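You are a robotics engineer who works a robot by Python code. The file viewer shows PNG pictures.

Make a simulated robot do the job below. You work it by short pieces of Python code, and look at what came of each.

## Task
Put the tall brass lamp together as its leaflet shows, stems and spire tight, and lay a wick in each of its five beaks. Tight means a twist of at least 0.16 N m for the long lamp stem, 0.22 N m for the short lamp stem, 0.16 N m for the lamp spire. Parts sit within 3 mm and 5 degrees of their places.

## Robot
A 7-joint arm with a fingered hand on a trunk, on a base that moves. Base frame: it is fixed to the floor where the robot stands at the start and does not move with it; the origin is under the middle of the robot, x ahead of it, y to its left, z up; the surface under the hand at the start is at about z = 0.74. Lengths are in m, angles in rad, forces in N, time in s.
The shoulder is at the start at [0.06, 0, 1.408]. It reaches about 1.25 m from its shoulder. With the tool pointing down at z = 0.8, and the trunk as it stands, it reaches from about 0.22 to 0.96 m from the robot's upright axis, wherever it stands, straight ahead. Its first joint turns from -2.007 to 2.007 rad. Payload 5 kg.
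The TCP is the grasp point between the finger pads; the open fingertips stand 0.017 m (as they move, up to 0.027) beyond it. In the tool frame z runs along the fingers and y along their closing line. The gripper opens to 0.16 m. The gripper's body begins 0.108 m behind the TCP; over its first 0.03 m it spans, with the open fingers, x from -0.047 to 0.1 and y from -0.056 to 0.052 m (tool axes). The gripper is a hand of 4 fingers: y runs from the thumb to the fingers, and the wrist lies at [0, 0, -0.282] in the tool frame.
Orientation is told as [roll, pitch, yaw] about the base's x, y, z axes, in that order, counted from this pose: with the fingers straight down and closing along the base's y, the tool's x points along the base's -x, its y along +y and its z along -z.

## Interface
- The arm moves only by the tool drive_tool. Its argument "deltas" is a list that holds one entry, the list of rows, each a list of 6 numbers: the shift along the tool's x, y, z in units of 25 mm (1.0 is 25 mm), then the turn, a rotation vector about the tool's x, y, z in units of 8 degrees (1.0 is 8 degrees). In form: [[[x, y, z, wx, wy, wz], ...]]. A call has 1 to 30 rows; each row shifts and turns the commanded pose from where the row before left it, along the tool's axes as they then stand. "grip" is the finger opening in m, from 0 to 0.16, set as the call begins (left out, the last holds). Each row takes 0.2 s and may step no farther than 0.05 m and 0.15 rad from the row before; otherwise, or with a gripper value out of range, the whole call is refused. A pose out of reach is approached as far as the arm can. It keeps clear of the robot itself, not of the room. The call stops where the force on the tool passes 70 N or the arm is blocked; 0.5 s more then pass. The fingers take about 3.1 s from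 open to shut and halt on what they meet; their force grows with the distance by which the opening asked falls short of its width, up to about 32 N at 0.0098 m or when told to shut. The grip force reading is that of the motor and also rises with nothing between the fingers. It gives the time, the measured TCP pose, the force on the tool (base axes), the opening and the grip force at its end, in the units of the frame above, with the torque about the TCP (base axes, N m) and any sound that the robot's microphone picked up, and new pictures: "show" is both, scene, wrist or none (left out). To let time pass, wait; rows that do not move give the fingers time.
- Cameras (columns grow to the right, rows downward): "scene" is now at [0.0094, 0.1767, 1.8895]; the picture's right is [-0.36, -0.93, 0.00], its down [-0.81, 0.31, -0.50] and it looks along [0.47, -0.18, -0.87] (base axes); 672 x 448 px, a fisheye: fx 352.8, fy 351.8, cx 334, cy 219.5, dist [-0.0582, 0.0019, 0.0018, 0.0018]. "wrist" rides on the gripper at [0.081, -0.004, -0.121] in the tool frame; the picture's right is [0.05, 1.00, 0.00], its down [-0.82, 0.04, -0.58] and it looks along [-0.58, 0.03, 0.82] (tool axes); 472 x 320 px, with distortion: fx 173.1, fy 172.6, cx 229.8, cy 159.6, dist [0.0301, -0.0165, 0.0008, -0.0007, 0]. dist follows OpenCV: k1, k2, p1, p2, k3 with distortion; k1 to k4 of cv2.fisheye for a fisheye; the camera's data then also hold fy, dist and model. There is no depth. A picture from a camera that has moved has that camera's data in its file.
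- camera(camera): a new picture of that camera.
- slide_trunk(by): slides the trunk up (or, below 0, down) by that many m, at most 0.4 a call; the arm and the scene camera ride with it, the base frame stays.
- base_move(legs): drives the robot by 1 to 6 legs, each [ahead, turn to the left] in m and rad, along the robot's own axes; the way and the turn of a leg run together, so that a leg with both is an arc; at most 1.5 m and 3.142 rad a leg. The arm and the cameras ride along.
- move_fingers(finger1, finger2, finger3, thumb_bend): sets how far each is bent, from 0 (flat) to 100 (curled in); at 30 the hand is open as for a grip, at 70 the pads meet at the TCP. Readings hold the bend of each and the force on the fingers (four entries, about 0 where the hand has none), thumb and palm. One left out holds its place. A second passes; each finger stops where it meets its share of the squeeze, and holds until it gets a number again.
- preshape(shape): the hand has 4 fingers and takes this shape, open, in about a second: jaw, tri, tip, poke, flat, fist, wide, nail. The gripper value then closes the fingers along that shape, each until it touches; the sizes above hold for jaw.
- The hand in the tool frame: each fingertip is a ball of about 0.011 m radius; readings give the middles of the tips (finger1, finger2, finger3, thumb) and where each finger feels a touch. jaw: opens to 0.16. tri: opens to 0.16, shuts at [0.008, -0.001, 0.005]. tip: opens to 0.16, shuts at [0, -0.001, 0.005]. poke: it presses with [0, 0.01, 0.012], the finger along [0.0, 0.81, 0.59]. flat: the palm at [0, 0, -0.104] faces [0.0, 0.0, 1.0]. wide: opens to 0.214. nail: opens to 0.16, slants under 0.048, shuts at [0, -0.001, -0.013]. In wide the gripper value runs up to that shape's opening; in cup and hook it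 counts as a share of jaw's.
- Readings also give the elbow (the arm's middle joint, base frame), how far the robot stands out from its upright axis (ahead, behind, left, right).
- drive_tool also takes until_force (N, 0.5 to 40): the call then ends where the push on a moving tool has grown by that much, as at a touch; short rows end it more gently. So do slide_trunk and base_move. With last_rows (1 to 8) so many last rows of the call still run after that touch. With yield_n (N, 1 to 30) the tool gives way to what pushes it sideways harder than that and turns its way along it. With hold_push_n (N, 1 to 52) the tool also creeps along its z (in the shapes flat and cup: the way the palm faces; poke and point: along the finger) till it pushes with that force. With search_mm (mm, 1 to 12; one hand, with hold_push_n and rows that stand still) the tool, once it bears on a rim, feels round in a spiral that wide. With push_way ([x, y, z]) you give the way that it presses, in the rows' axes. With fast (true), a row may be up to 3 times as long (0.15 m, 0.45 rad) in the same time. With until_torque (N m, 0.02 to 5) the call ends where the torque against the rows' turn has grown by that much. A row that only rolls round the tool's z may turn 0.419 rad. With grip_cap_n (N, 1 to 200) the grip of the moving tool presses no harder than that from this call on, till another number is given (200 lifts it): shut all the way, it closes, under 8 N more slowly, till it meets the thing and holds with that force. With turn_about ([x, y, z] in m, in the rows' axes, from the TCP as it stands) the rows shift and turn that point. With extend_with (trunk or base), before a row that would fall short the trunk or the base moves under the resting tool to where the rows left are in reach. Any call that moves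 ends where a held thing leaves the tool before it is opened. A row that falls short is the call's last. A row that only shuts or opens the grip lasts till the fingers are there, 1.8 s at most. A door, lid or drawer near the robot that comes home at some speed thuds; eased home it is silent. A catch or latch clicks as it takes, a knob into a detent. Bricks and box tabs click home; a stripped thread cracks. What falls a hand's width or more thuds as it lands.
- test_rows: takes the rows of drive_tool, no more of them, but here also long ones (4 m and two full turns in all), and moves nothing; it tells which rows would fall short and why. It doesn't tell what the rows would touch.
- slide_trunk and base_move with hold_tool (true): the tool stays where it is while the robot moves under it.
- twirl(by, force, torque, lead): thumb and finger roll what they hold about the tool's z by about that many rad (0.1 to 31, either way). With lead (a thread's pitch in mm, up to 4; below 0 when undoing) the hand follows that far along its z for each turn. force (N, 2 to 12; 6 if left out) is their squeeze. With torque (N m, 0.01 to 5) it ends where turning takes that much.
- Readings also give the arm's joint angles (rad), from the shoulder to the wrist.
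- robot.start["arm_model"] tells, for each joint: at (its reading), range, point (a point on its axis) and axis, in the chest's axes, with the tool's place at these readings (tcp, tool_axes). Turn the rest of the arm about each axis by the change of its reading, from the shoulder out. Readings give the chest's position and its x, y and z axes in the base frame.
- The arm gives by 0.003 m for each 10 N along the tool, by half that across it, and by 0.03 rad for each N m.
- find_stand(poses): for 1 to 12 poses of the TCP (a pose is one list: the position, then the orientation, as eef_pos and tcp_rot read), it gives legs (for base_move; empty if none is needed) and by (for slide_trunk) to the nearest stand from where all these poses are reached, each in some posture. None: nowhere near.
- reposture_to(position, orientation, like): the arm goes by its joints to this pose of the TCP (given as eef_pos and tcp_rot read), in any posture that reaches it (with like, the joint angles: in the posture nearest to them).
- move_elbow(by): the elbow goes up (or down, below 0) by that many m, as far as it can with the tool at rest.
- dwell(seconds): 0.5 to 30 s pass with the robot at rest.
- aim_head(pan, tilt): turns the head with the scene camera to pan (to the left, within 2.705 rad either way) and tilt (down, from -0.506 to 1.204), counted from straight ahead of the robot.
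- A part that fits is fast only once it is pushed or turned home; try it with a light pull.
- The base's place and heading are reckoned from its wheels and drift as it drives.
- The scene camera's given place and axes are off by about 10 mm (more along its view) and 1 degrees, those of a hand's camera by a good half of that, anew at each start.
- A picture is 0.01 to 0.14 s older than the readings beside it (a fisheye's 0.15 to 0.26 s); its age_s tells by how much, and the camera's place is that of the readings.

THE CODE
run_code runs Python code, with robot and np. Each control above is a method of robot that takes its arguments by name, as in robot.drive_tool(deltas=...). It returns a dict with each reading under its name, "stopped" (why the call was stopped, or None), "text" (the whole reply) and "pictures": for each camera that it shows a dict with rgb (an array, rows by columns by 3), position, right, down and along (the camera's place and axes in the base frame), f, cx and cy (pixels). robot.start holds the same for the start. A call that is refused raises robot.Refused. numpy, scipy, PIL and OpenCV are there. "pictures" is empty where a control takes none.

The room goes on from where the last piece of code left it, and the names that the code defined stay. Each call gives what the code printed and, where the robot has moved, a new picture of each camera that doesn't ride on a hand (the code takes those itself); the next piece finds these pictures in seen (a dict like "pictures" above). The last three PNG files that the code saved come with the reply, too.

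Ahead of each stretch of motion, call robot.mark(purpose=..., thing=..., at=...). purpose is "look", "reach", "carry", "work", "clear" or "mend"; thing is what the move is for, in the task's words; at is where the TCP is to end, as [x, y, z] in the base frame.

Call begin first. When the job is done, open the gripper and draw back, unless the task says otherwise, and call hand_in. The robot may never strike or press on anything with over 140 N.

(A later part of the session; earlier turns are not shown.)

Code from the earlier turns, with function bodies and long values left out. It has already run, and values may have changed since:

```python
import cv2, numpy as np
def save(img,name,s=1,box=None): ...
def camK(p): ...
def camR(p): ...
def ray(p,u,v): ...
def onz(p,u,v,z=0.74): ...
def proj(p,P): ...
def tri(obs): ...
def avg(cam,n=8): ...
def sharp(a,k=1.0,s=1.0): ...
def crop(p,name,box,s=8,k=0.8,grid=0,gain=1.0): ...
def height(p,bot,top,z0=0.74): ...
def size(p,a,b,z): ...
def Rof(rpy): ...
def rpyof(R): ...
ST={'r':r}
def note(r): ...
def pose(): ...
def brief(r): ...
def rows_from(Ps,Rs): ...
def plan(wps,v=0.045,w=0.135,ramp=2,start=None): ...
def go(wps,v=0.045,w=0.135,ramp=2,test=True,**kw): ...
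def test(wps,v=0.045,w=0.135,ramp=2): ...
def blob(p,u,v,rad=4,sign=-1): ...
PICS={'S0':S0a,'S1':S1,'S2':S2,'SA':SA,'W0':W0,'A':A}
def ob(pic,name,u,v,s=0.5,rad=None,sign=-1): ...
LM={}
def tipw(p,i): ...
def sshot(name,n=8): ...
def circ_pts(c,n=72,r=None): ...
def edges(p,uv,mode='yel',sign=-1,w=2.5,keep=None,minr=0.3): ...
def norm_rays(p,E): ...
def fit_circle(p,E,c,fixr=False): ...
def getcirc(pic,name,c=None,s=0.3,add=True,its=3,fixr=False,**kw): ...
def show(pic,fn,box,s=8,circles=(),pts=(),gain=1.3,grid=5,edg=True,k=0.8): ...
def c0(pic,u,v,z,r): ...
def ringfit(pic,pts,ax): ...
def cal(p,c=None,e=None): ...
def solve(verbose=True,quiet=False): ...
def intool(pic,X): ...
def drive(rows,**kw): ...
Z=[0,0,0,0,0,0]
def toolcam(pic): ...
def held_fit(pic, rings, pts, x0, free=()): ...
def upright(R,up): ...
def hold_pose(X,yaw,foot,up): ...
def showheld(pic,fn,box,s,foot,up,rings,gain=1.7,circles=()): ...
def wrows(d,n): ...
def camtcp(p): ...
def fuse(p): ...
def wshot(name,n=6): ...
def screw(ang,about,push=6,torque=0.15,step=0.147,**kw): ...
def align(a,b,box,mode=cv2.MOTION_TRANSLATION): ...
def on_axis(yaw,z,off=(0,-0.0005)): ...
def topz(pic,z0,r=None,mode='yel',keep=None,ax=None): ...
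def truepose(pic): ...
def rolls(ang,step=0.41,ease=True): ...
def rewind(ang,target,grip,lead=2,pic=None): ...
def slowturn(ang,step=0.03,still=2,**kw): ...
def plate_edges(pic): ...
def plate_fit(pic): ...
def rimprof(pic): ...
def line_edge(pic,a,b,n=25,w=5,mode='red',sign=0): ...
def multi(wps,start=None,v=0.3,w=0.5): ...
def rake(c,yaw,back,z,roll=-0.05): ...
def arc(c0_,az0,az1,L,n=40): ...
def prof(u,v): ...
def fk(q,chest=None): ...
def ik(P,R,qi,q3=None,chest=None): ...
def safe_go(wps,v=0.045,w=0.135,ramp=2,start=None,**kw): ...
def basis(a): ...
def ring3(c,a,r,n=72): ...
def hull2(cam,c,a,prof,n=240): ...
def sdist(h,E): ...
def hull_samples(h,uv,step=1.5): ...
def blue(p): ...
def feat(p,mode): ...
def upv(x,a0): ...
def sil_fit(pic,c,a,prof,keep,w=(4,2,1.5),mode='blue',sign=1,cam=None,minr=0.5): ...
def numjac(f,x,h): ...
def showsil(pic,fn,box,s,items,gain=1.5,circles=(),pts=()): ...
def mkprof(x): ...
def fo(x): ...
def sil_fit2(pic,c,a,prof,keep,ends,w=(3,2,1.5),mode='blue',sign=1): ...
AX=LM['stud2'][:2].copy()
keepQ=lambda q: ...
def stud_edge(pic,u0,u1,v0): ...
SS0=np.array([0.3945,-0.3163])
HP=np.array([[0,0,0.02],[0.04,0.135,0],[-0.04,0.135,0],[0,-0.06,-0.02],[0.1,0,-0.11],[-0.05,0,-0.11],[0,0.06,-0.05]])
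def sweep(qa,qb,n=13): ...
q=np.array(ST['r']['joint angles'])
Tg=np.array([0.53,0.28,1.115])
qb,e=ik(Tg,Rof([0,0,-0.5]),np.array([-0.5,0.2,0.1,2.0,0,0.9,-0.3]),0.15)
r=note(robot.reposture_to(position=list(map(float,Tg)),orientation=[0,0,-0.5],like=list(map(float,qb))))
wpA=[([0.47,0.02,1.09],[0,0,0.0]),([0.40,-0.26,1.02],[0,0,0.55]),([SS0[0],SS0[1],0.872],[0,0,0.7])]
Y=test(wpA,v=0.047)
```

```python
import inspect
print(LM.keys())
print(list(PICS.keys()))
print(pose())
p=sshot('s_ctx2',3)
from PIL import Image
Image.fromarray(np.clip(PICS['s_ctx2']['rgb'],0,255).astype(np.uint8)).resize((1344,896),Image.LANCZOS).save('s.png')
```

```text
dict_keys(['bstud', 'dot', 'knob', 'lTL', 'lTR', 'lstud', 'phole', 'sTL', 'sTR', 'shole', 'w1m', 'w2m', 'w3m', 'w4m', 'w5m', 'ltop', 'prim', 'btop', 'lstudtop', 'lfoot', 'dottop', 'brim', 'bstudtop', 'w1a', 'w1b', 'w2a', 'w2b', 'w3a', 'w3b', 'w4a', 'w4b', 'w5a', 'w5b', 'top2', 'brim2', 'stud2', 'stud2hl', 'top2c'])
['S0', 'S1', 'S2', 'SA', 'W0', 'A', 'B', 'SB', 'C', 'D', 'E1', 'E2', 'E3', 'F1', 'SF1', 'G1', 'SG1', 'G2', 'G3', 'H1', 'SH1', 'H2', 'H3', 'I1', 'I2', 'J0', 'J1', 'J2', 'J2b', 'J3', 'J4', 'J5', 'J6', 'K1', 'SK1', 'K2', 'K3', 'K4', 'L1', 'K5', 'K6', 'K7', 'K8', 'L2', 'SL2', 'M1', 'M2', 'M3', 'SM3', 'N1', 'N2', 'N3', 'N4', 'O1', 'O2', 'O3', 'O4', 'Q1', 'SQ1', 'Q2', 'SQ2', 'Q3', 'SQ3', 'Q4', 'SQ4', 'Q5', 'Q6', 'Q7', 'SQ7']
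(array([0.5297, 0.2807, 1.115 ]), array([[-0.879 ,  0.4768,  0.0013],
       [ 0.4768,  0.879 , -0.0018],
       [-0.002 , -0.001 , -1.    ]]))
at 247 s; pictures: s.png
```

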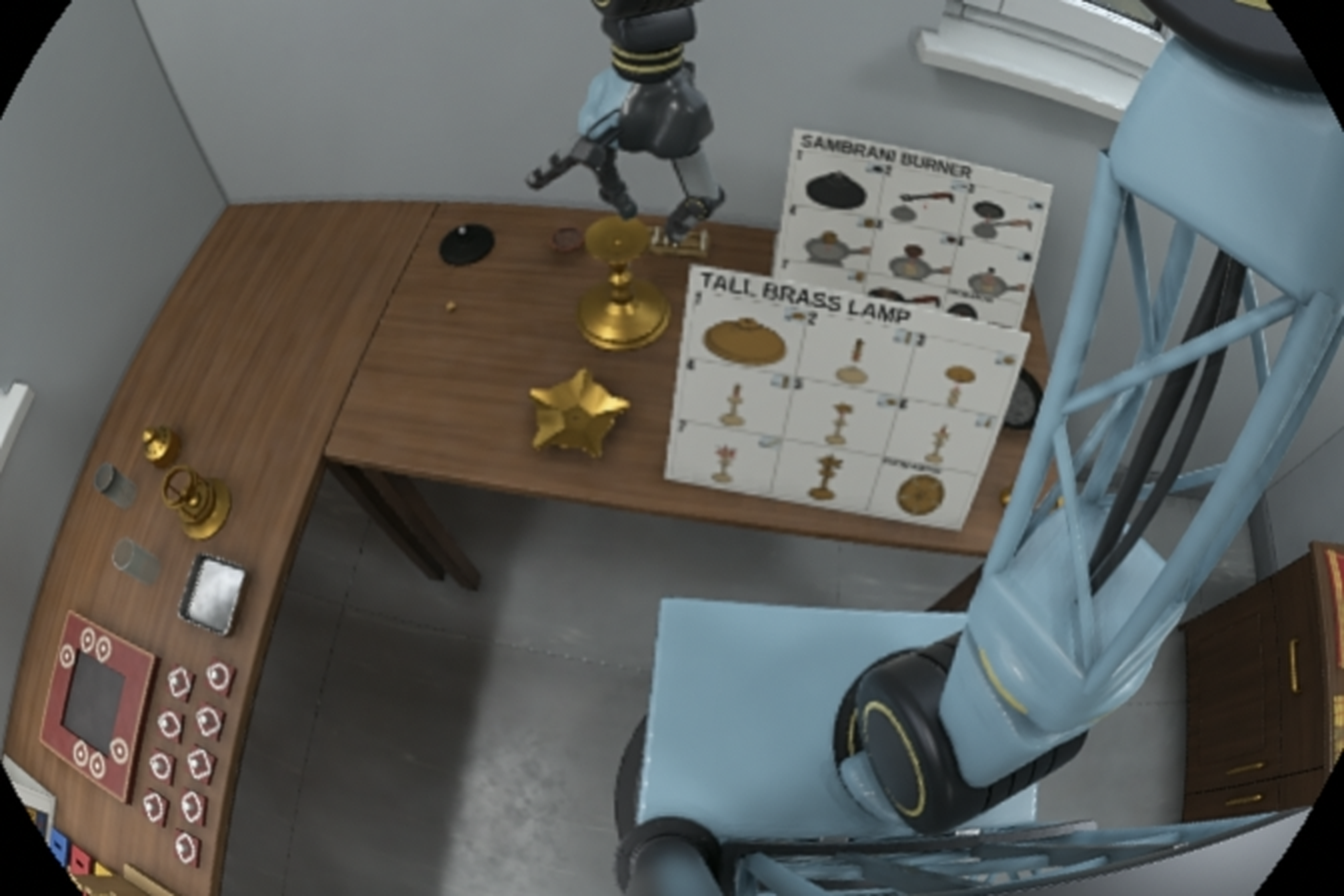

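```python
import dis
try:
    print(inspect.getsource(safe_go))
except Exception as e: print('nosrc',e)
for n in ['S0','S1','S2','SA','SB']:
    p=PICS[n]
    try:
        print(n,np.round(p['position'],3),np.round(proj(cal(p),[0.41,-0.29,0.78]),1))
    except Exception as e: print(n,e)
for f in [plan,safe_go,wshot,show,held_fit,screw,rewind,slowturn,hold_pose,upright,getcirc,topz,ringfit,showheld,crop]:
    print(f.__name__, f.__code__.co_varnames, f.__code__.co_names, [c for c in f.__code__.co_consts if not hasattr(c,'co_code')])
```

```text
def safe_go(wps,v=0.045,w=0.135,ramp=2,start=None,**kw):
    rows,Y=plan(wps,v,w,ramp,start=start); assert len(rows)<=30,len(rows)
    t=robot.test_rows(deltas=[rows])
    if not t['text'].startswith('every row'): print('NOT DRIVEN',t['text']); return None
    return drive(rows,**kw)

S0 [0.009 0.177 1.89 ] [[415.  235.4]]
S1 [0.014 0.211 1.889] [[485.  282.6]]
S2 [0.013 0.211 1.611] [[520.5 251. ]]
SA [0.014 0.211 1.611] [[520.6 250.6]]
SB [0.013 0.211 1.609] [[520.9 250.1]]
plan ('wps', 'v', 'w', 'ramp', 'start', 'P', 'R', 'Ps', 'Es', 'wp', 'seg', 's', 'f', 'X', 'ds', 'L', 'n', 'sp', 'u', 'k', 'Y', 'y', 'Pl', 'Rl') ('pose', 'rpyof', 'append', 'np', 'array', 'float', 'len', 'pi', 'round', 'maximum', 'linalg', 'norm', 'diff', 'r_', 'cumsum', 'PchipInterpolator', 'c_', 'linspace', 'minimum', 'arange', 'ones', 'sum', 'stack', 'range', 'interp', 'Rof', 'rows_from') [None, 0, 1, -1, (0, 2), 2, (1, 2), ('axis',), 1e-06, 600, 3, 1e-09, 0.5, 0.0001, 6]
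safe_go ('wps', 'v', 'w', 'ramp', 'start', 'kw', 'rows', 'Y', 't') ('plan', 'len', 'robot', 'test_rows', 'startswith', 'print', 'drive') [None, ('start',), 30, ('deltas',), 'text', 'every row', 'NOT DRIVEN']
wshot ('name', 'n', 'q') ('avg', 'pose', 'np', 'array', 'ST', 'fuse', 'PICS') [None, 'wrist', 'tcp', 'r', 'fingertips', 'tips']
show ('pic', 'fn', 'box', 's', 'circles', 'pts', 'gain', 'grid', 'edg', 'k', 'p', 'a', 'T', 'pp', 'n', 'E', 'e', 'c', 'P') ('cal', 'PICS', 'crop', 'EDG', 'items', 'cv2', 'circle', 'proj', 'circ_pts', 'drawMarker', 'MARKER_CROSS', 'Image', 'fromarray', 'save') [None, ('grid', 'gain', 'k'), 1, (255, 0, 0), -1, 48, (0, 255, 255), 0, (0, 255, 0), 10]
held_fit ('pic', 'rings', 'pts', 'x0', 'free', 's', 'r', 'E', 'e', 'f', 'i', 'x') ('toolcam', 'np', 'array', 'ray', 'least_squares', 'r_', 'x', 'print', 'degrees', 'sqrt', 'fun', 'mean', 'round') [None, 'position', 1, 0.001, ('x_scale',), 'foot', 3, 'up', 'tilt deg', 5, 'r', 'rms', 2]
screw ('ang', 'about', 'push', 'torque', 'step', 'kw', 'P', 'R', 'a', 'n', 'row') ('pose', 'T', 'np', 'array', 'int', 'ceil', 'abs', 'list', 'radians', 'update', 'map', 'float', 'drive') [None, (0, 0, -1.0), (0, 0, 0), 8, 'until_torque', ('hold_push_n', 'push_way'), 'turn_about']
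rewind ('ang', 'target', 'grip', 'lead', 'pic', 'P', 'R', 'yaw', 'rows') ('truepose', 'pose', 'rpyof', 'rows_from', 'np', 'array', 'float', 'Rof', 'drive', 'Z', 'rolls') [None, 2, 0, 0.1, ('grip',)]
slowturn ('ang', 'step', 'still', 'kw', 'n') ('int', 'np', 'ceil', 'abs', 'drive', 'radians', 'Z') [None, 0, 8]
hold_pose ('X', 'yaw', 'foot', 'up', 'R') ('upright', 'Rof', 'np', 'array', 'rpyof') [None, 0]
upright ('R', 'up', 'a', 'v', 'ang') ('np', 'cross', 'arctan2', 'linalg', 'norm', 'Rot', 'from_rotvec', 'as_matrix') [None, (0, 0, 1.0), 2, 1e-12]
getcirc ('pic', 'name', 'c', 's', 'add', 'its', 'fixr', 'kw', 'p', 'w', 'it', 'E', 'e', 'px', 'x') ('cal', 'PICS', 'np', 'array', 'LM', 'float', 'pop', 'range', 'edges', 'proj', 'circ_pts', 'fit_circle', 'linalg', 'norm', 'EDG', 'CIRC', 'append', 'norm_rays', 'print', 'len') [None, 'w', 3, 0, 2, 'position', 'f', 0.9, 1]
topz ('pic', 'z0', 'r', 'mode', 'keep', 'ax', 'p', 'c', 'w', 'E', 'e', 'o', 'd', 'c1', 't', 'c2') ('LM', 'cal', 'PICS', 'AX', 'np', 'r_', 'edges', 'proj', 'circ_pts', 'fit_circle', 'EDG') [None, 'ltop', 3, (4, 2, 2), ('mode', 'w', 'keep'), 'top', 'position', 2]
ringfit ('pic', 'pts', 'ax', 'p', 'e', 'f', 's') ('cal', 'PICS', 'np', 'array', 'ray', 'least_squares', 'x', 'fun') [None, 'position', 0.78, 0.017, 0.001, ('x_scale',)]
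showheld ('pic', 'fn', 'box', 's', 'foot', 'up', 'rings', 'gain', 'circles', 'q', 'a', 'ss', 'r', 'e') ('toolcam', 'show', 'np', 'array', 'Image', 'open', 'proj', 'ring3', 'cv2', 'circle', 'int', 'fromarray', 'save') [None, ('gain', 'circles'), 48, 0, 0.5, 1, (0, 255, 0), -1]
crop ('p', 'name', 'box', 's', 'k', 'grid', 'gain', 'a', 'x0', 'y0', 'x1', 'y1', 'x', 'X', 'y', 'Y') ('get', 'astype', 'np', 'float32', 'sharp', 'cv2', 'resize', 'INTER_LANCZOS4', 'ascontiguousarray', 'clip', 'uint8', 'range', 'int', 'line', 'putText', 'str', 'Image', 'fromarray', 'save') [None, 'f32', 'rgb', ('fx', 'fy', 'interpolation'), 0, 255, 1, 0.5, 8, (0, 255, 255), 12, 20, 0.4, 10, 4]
at 247 s; pictures: none, as the robot has not moved
```

```python
crop(PICS['SB'],'a.png',(490,215,560,285),s=12,gain=1.3)
crop(PICS['S0'],'b.png',(390,205,445,260),s=14,gain=1.3)
```

```text
at 247 s; pictures: a.png, b.png
```

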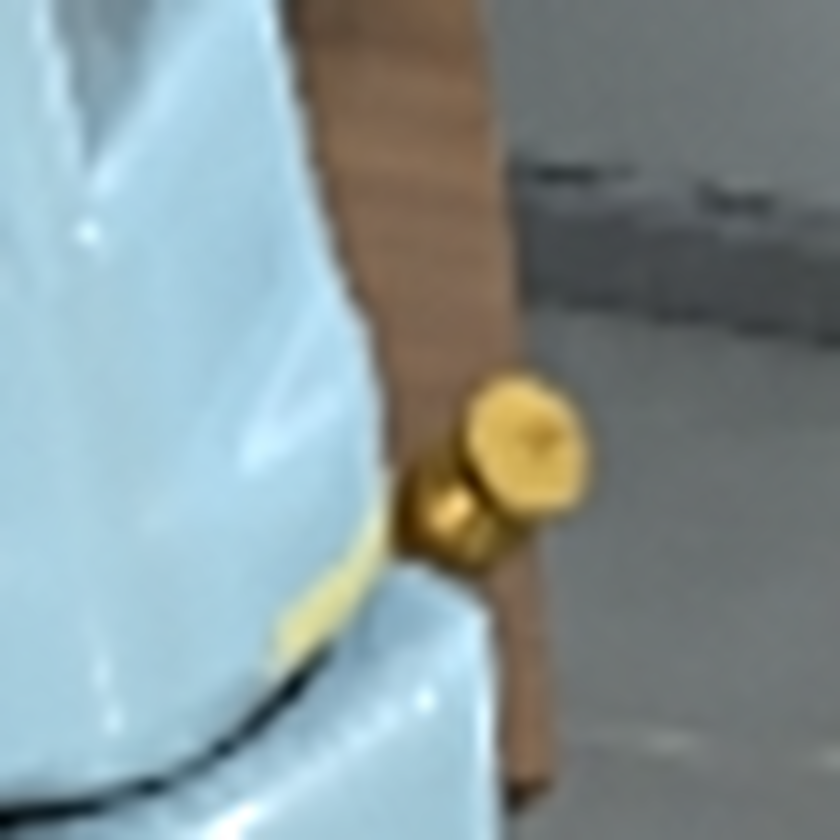

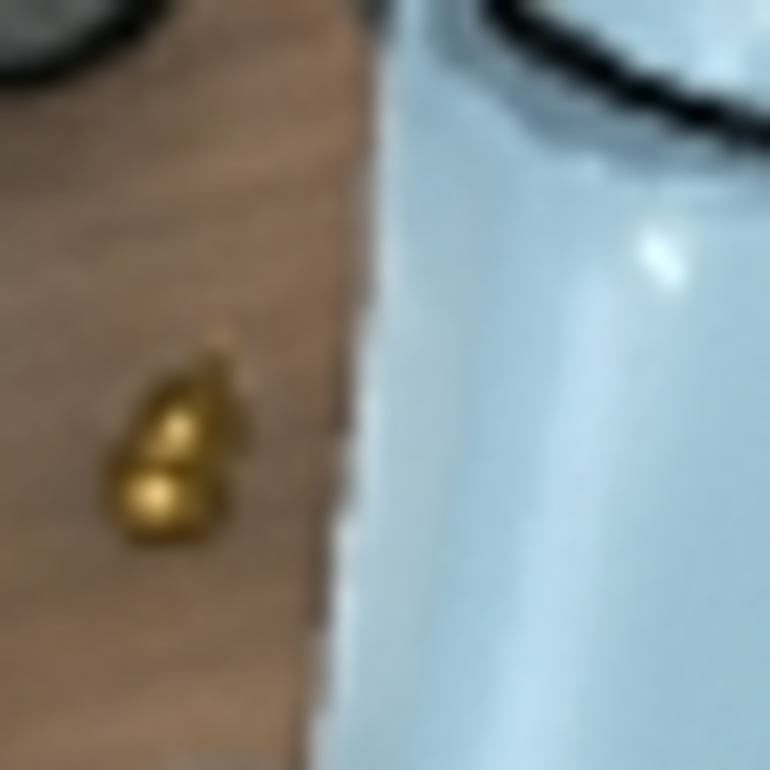

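```python
robot.mark(purpose='reach',thing='short lamp stem',at=[0.395,-0.316,0.79])
r=safe_go(wpA,v=0.047,grip=0.07)
if r:
    wshot('T1'); save(PICS['T1']['rgb'],'a.png',3)
```

```text
t 252.0 stop None pos [0.3925, -0.3166, 0.872] rot [0.0, -0.002, 0.699] F [0.5, 0.3, -0.2] T [0.0, 0.02, 0.03] w 0.0695 ff 0.0 q [0.843, 0.428, 0.091, 2.33, -0.094, 0.387, -2.943]
   | joints allow a turn about the tool's z of: [6.283, -1.047]
at 252 s; pictures: scene, a.png
```

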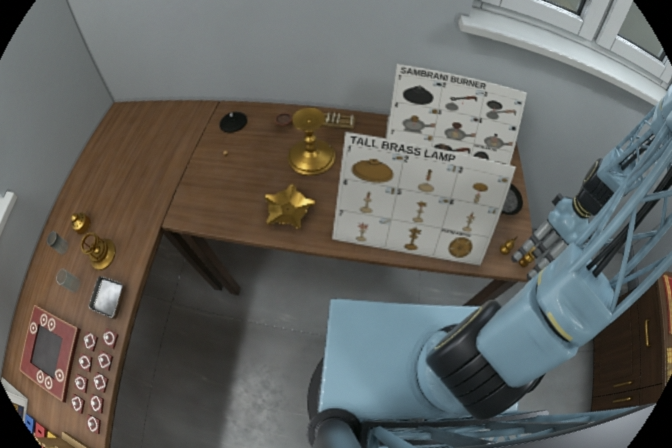

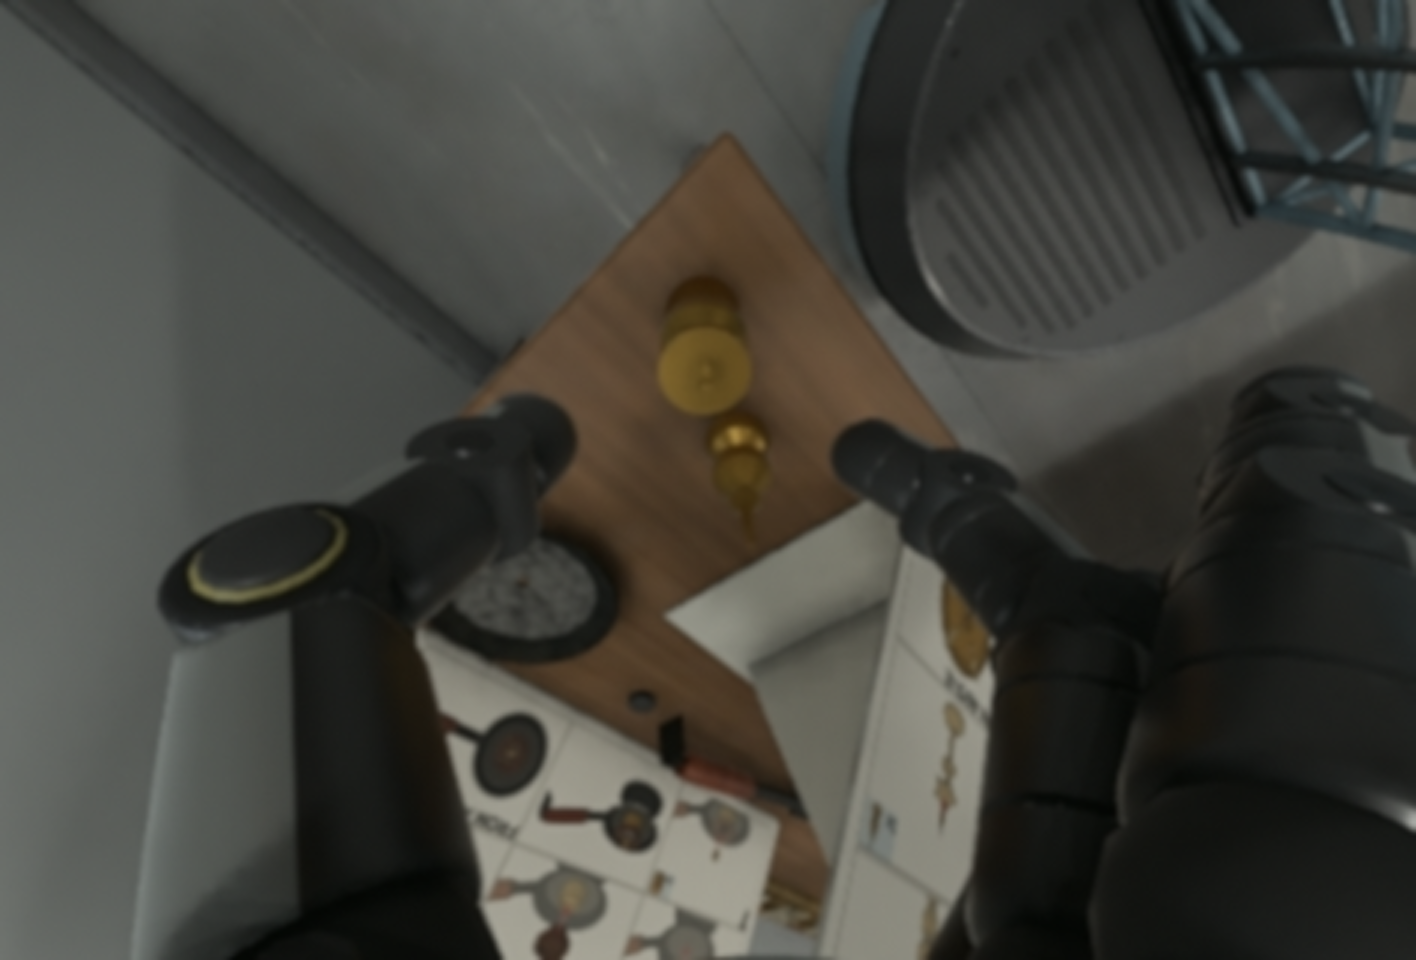

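```python
sshot('ST1',8)
crop(PICS['T1'],'a.png',(205,85,275,190),s=10,gain=1.8,grid=5)
crop(PICS['ST1'],'b.png',(490,225,550,280),s=16,gain=1.3,grid=5)
crop(PICS['ST1'],'c.png',(385,180,520,275),s=9,gain=1.3)
```

```text
at 252 s; pictures: a.png, b.png, c.png
```

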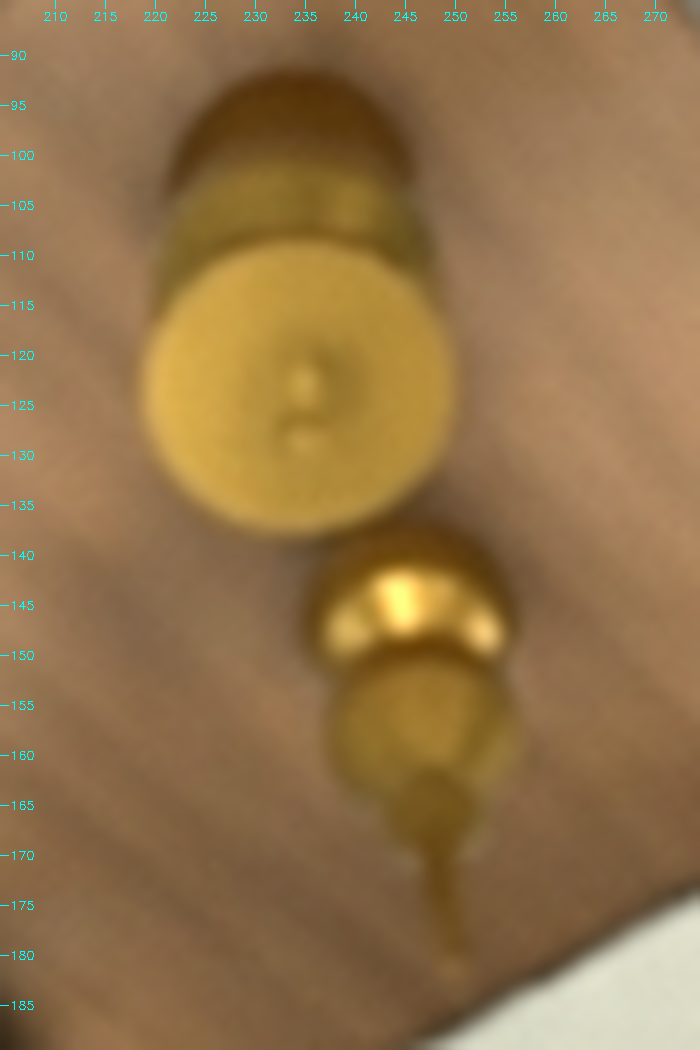

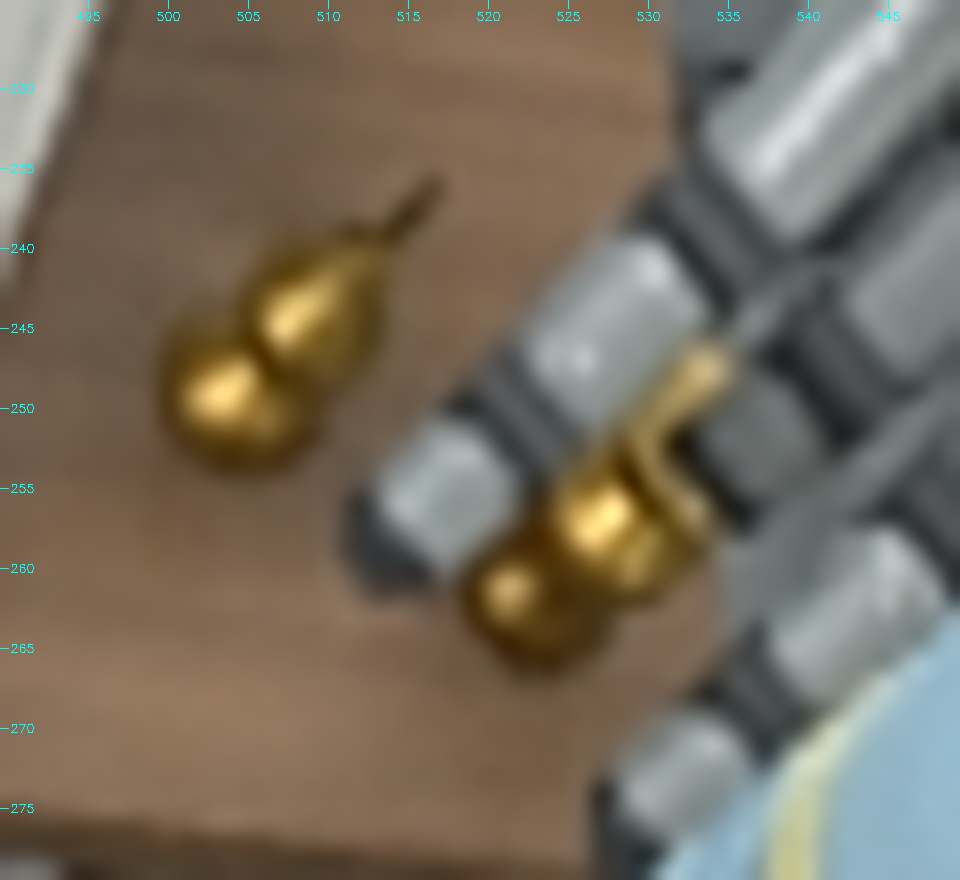

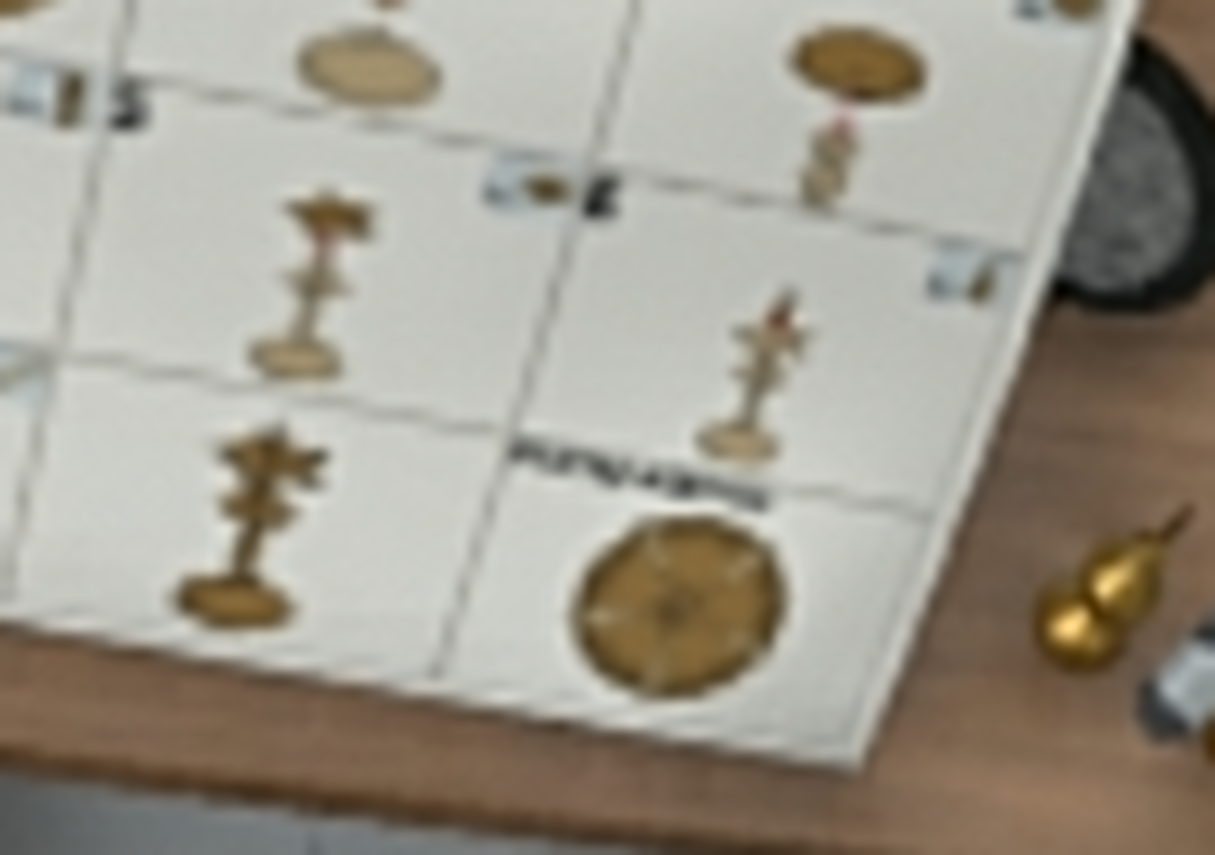

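```python
print({k:LM[k] for k in ['ltop','lfoot','lstudtop','top2','stud2','top2c']})
p=cal(PICS['T1']); print(p['position'])
# top disc
c=c0('T1',234.3,123.2,0.806,LM['ltop'][3]); print(c)
c=getcirc('T1','stop',c=c,add=False,mode='yel',w=3)
o=p['position']; 
for rr in (0.017,LM['ltop'][3],0.018): print(rr,o+(c[:3]-o)*rr/c[3])
cf=c0('T1',233.5,103,0.741,0.0175)
cf=getcirc('T1','sfoot',c=cf,add=False,mode='lum',sign=1,w=3,keep=lambda q:q[1]<103) if True else None
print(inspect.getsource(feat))
show('T1','a.png',(205,85,275,190),s=10,gain=1.8,circles=[c,cf])
```

```text
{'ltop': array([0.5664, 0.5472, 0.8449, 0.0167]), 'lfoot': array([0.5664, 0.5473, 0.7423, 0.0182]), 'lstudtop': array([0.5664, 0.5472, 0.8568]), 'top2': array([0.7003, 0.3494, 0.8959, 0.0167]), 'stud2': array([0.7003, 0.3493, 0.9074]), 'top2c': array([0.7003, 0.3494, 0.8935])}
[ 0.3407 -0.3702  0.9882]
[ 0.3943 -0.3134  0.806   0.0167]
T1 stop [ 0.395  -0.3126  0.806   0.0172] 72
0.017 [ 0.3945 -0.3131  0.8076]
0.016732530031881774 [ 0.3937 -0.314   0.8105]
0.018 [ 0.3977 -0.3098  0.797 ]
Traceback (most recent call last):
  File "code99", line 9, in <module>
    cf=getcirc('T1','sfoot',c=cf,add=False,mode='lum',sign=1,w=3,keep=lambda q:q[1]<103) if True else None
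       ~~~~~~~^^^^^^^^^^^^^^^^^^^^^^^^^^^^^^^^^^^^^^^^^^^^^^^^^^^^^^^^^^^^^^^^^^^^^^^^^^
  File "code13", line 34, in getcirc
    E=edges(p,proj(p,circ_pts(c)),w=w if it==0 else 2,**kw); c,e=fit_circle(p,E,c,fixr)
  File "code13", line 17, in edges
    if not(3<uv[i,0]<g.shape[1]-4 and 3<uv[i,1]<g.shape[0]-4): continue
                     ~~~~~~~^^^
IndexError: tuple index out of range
at 252 s; pictures: none, as the robot has not moved
```

```python
cf=c0('T1',233.5,103,0.742,0.0182)
cf=getcirc('T1','sfoot',c=cf,add=False,mode='blue',sign=1,w=3,keep=lambda q:q[1]<103)
cs=c0('SB',533.5,251.7,0.806,0.0167); cs=getcirc('SB','stop',c=cs,add=False,mode='yel',w=2)
X,e=tri([(cal(PICS['T1']),*proj(cal(PICS['T1']),c[:3])[0]),(cal(PICS['SB']),*proj(cal(PICS['SB']),cs[:3])[0])]); print(X,e)
show('T1','a.png',(205,85,275,190),s=10,gain=1.8,circles=[c,cf])
show('SB','b.png',(510,235,550,275),s=16,gain=1.3,circles=[cs])
```

```text
T1 sfoot [ 0.3938 -0.3136  0.742   0.018 ] 33
SB stop [ 0.3949 -0.3184  0.806   0.0167] 72
[ 0.3927 -0.3146  0.8117] [0.0005 0.0005]
at 252 s; pictures: a.png, b.png
```

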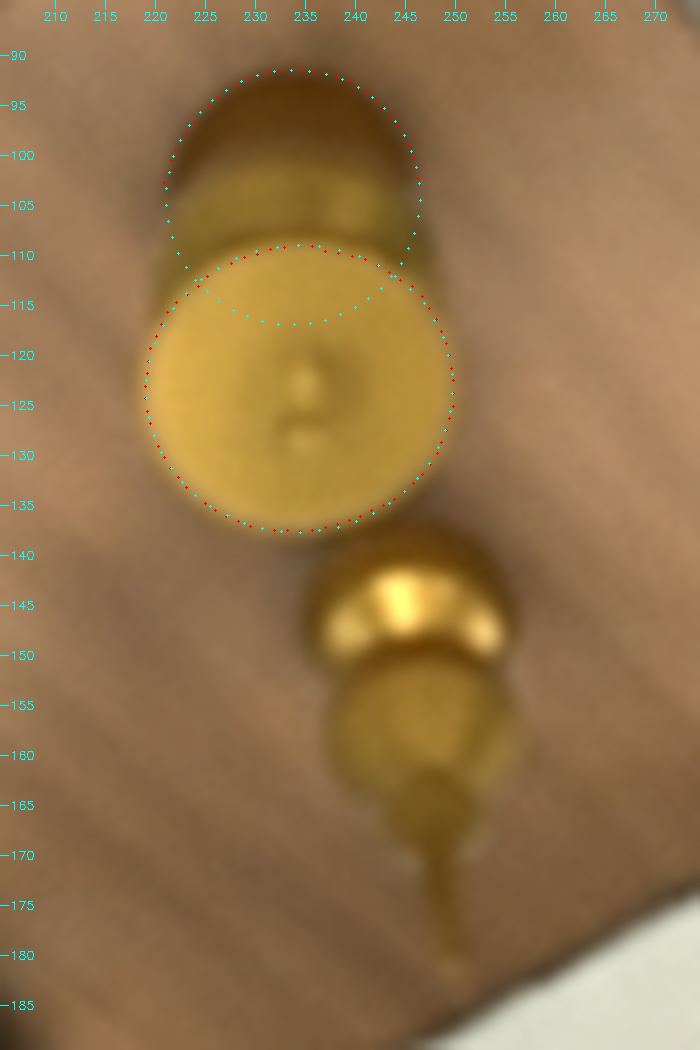

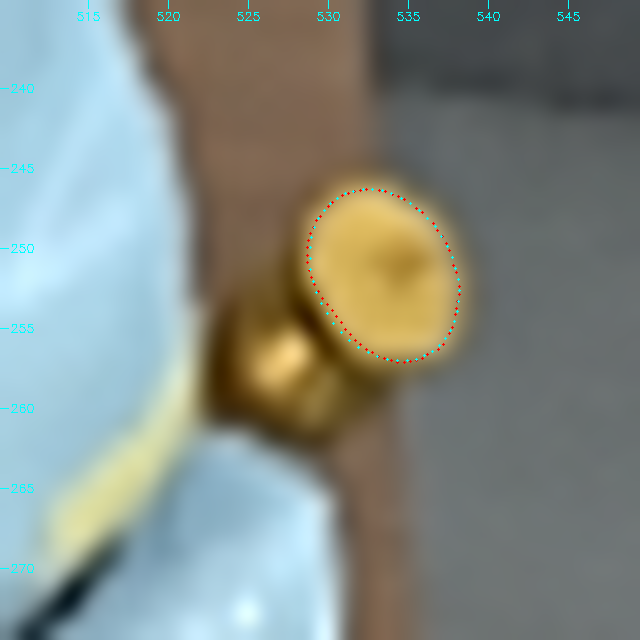

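```python
SSX=np.array([0.3937,-0.3138])
print(ringfit('T1',[(219.8,113),(221.3,107.5),(225.5,102.8),(234,100.6),(242.5,102.8),(246.8,107.5),(248.4,113)],SSX))
print(LM['btop'],LM['bstudtop'])
ps=cal(PICS['ST1'])
for z in np.arange(0.74,0.83,0.01): print(round(z,3),proj(ps,[*SSX,z])[0].round(1),proj(p,[*SSX,z])[0].round(1))
cp=c0('T1',245.5,147.3,0.743,0.017)
cp=getcirc('T1','spfoot',c=cp,add=False,mode='blue',sign=1,w=2,keep=lambda q:q[1]<150 and not(q[0]<243 and q[1]<140))
print(tri([(p,249.5,182.5),(ps,517,235.5)]))
show('T1','a.png',(205,85,275,190),s=10,gain=1.8,circles=[cp,[*SSX,0.779,0.0176]],edg=False)
# long stem in earlier side views, for the shape
for n in ['H1','I1','Q7']:
    print(n,PICS[n]['tcp'][0],rpyof(PICS[n]['tcp'][1]),PICS[n]['r']['width'],PICS[n]['tips'][[1,3]])
```

```text
(array([0.7824, 0.0177]), array([-0.    ,  0.0003,  0.0003, -0.0004, -0.    , -0.0001, -0.0002]))
[0.6998 0.3487 0.7908 0.0187] [0.6998 0.3487 0.7997]
0.74 [522.1 261.2] [233.7 104.1]
0.75 [523.6 259.8] [233.8 106.4]
0.76 [525.1 258.5] [233.9 108.8]
0.77 [526.6 257.1] [234.  111.4]
0.78 [528.2 255.8] [234.1 114.2]
0.79 [529.7 254.4] [234.2 117.2]
0.8 [531.3 252.9] [234.4 120.5]
0.81 [532.9 251.5] [234.5 124.1]
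0.82 [534.5 250. ] [234.7 127.9]
T1 spfoot [ 0.4295 -0.2516  0.743   0.0183] 35
(array([ 0.4294, -0.2531,  0.8304]), array([0.0001, 0.0001]))
H1 [0.6992 0.3514 0.857 ] [0.0875 0.0042 3.1309] 0.0148 [[ 0.0003  0.0194  0.0048]
 [-0.0002 -0.0162  0.0039]]
I1 [0.6989 0.3504 0.857 ] [ 0.0034 -0.0006 -1.8934] 0.0322 [[ 0.0001  0.0265  0.006 ]
 [-0.0004 -0.0277  0.0041]]
Q7 [0.597  0.389  0.9288] [ 1.3929 -0.0561 -1.9048] 0.0358 [[-0.0007  0.0276  0.0063]
 [-0.0005 -0.0304  0.0036]]
at 252 s; pictures: a.png
```

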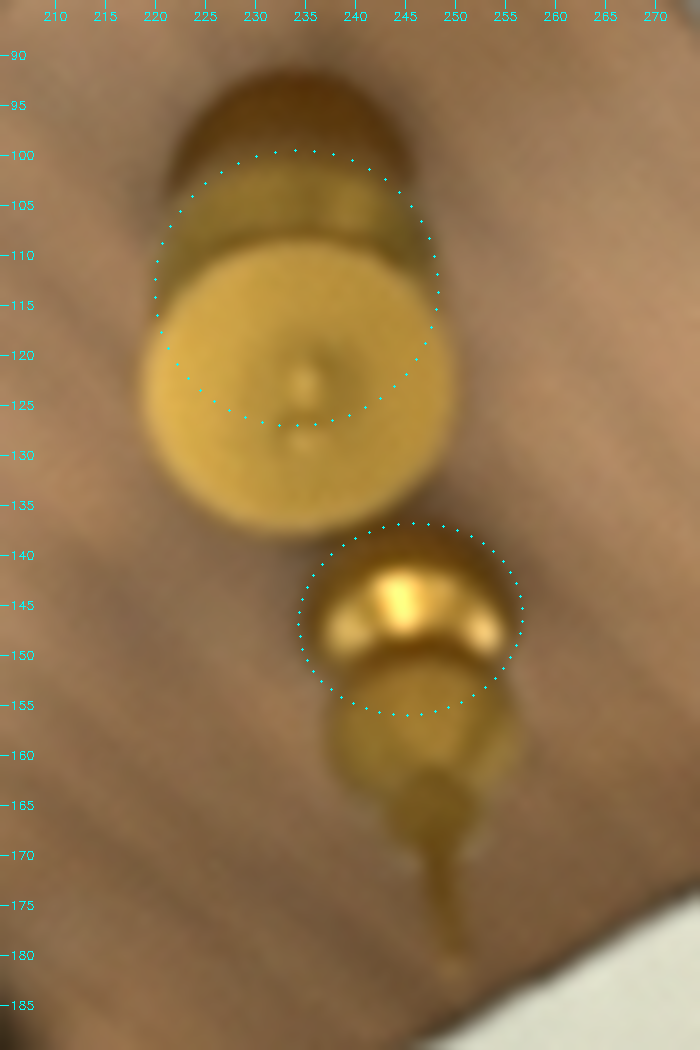

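```python
SPX=np.array([0.4295,-0.2520])
P,R=truepose('T1'); print(P,rpyof(R),intool('T1',[*SSX,0.78]))
robot.mark(purpose='reach',thing='short lamp stem',at=[*map(float,SSX),0.785])
r=safe_go([([*SSX,0.83],[0,0,0.7]),([*SSX,0.785],[0,0,0.7])],v=0.02,start=(P,R),grip=0.052)
if r:
    wshot('T2'); print(PICS['T2']['tips'])
    print(topz('T2',0.810,ax=SSX))
    show('T2','a.png',(150,100,320,260),s=6,gain=1.8,circles=[[*SSX,0.810,0.0167],[*SSX,0.7815,0.0177],[*SSX,0.742,0.018]],grid=10)
```

```text
[ 0.3923 -0.3162  0.8717] [ 0.0011 -0.0024  0.6998] [-0.0024  0.0008  0.0917]
t 253.7 stop None pos [0.3943, -0.3148, 0.7844] rot [0.001, -0.004, 0.699] F [-0.4, 0.1, 0.1] T [-0.03, -0.02, 0.04] w 0.0527 ff 0.1 q [0.883, 0.627, 0.14, 2.323, -0.386, 0.211, -2.66]
   | joints allow a turn about the tool's z of: [6.283, -1.222]
[[ 0.03    0.1252 -0.015 ]
 [-0.0001  0.0362  0.0056]
 [-0.0302  0.1229 -0.0131]
 [ 0.0006 -0.0397  0.0049]]
(array([ 0.3935, -0.3142,  0.8112]), array([ 0.3938, -0.3139,  0.8106]))
at 254 s; pictures: scene, a.png
```

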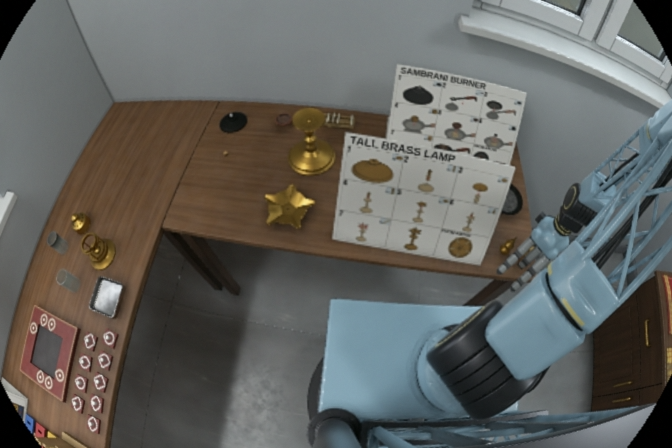

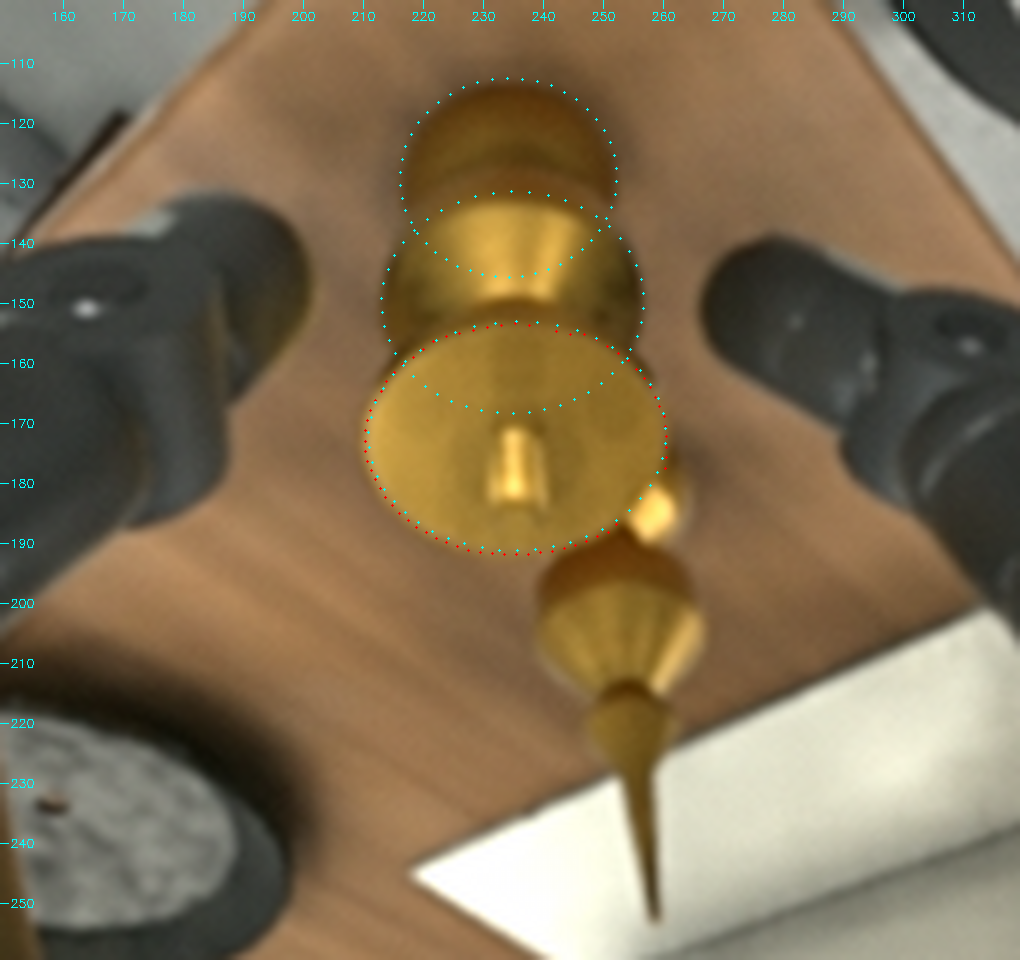

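```python
SSX=np.array([0.3937,-0.3140])
print(intool('T2',[*SSX,0.7815]))
print(ringfit('T2',[(214,147),(216.5,139.5),(223,134.5),(234,132.8),(246,135),(253,140),(256,147)],SSX))
show('T2','a.png',(205,105,275,195),s=11,gain=2.2,edg=False,k=1.2)
show('T2','b.png',(228,165,280,260),s=10,gain=2.0,edg=False,k=1.2)
```

```text
[-0.0004 -0.0001  0.0025]
(array([0.7825, 0.0174]), array([-0.0004,  0.0006,  0.0005, -0.0005, -0.0002,  0.0002, -0.    ]))
at 254 s; pictures: a.png, b.png
```

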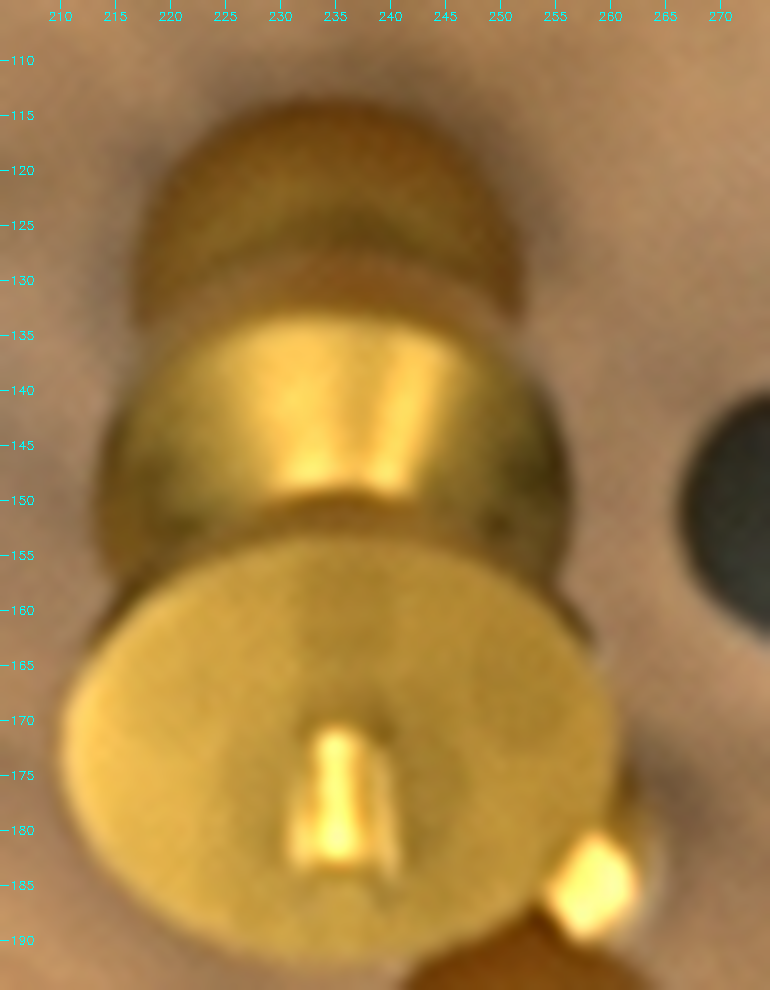

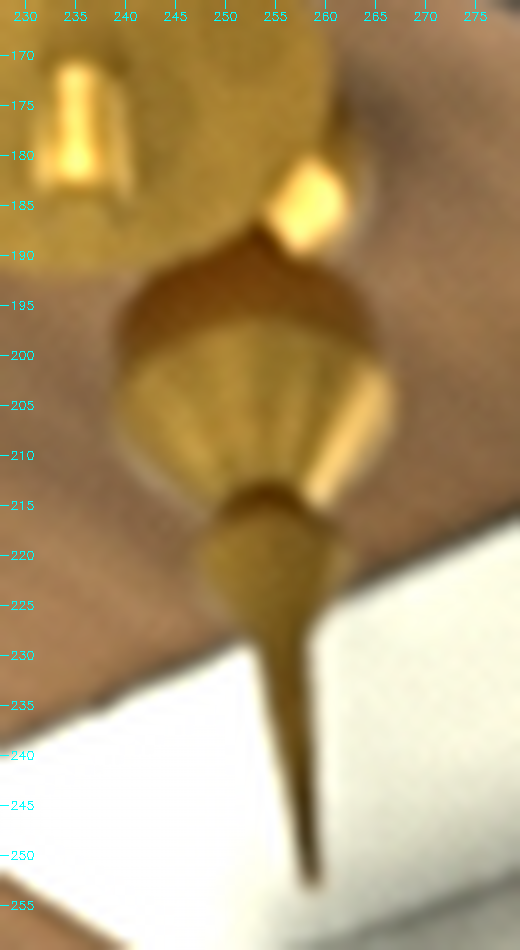

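```python
r=drive([Z]*4,grip=0.0,grip_cap_n=32)
print(r['fingertips'],r['finger forces'])
wshot('T3')
robot.mark(purpose='carry',thing='short lamp stem',at=[float(AX[0]),float(AX[1]),0.95])
r=drive(wrows([0,0,0.004],1)+wrows([0,0,0.03],3))
print(r['fingertips'],r['finger forces'])
wshot('T4')
show('T3','a.png',(170,100,300,220),s=7,gain=2,edg=False,grid=10)
show('T4','b.png',(170,100,300,220),s=7,gain=2,edg=False,grid=10)
```

```text
t 256.7 stop None pos [0.3939, -0.3144, 0.7832] rot [0.003, -0.003, 0.699] F [0.1, 0.6, -0.2] T [0.03, -0.01, 0.0] w 0.0306 ff 31.9 q [0.88, 0.627, 0.14, 2.323, -0.386, 0.211, -2.658]
   | mean force: [-0.17, 0.17, 0.09]
   | touch: [-, [0.0007, 0.0174, 0.0055], -, [-0.0013, -0.0177, 0.0042]]
   | joints allow a turn about the tool's z of: [6.283, -1.222]
[[0.0303, 0.0992, 0.0039], [0.0003, 0.0242, 0.0061], [-0.0299, 0.0965, 0.0044], [0.0001, -0.0275, 0.003]] [0.0, 28.5, 0.1, 0.0, 28.6, 0.0]
t 258.0 stop None pos [0.3953, -0.3149, 0.8202] rot [0.001, -0.003, 0.699] F [-0.1, 0.0, -2.9] T [-0.01, 0.02, -0.01] w 0.0306 ff 31.8 q [0.935, 0.552, 0.199, 2.33, -0.368, 0.286, -2.679]
   | touch: [-, [0.0009, 0.0175, 0.0058], -, [-0.0011, -0.0178, 0.0037]]
   | joints allow a turn about the tool's z of: [6.283, -1.047]
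[[0.0303, 0.0992, 0.0039], [0.0003, 0.0242, 0.0061], [-0.0299, 0.0965, 0.0044], [0.0001, -0.0275, 0.003]] [0.0, 28.4, 0.1, 0.0, 28.4, 0.0]
at 258 s; pictures: scene, a.png, b.png
```

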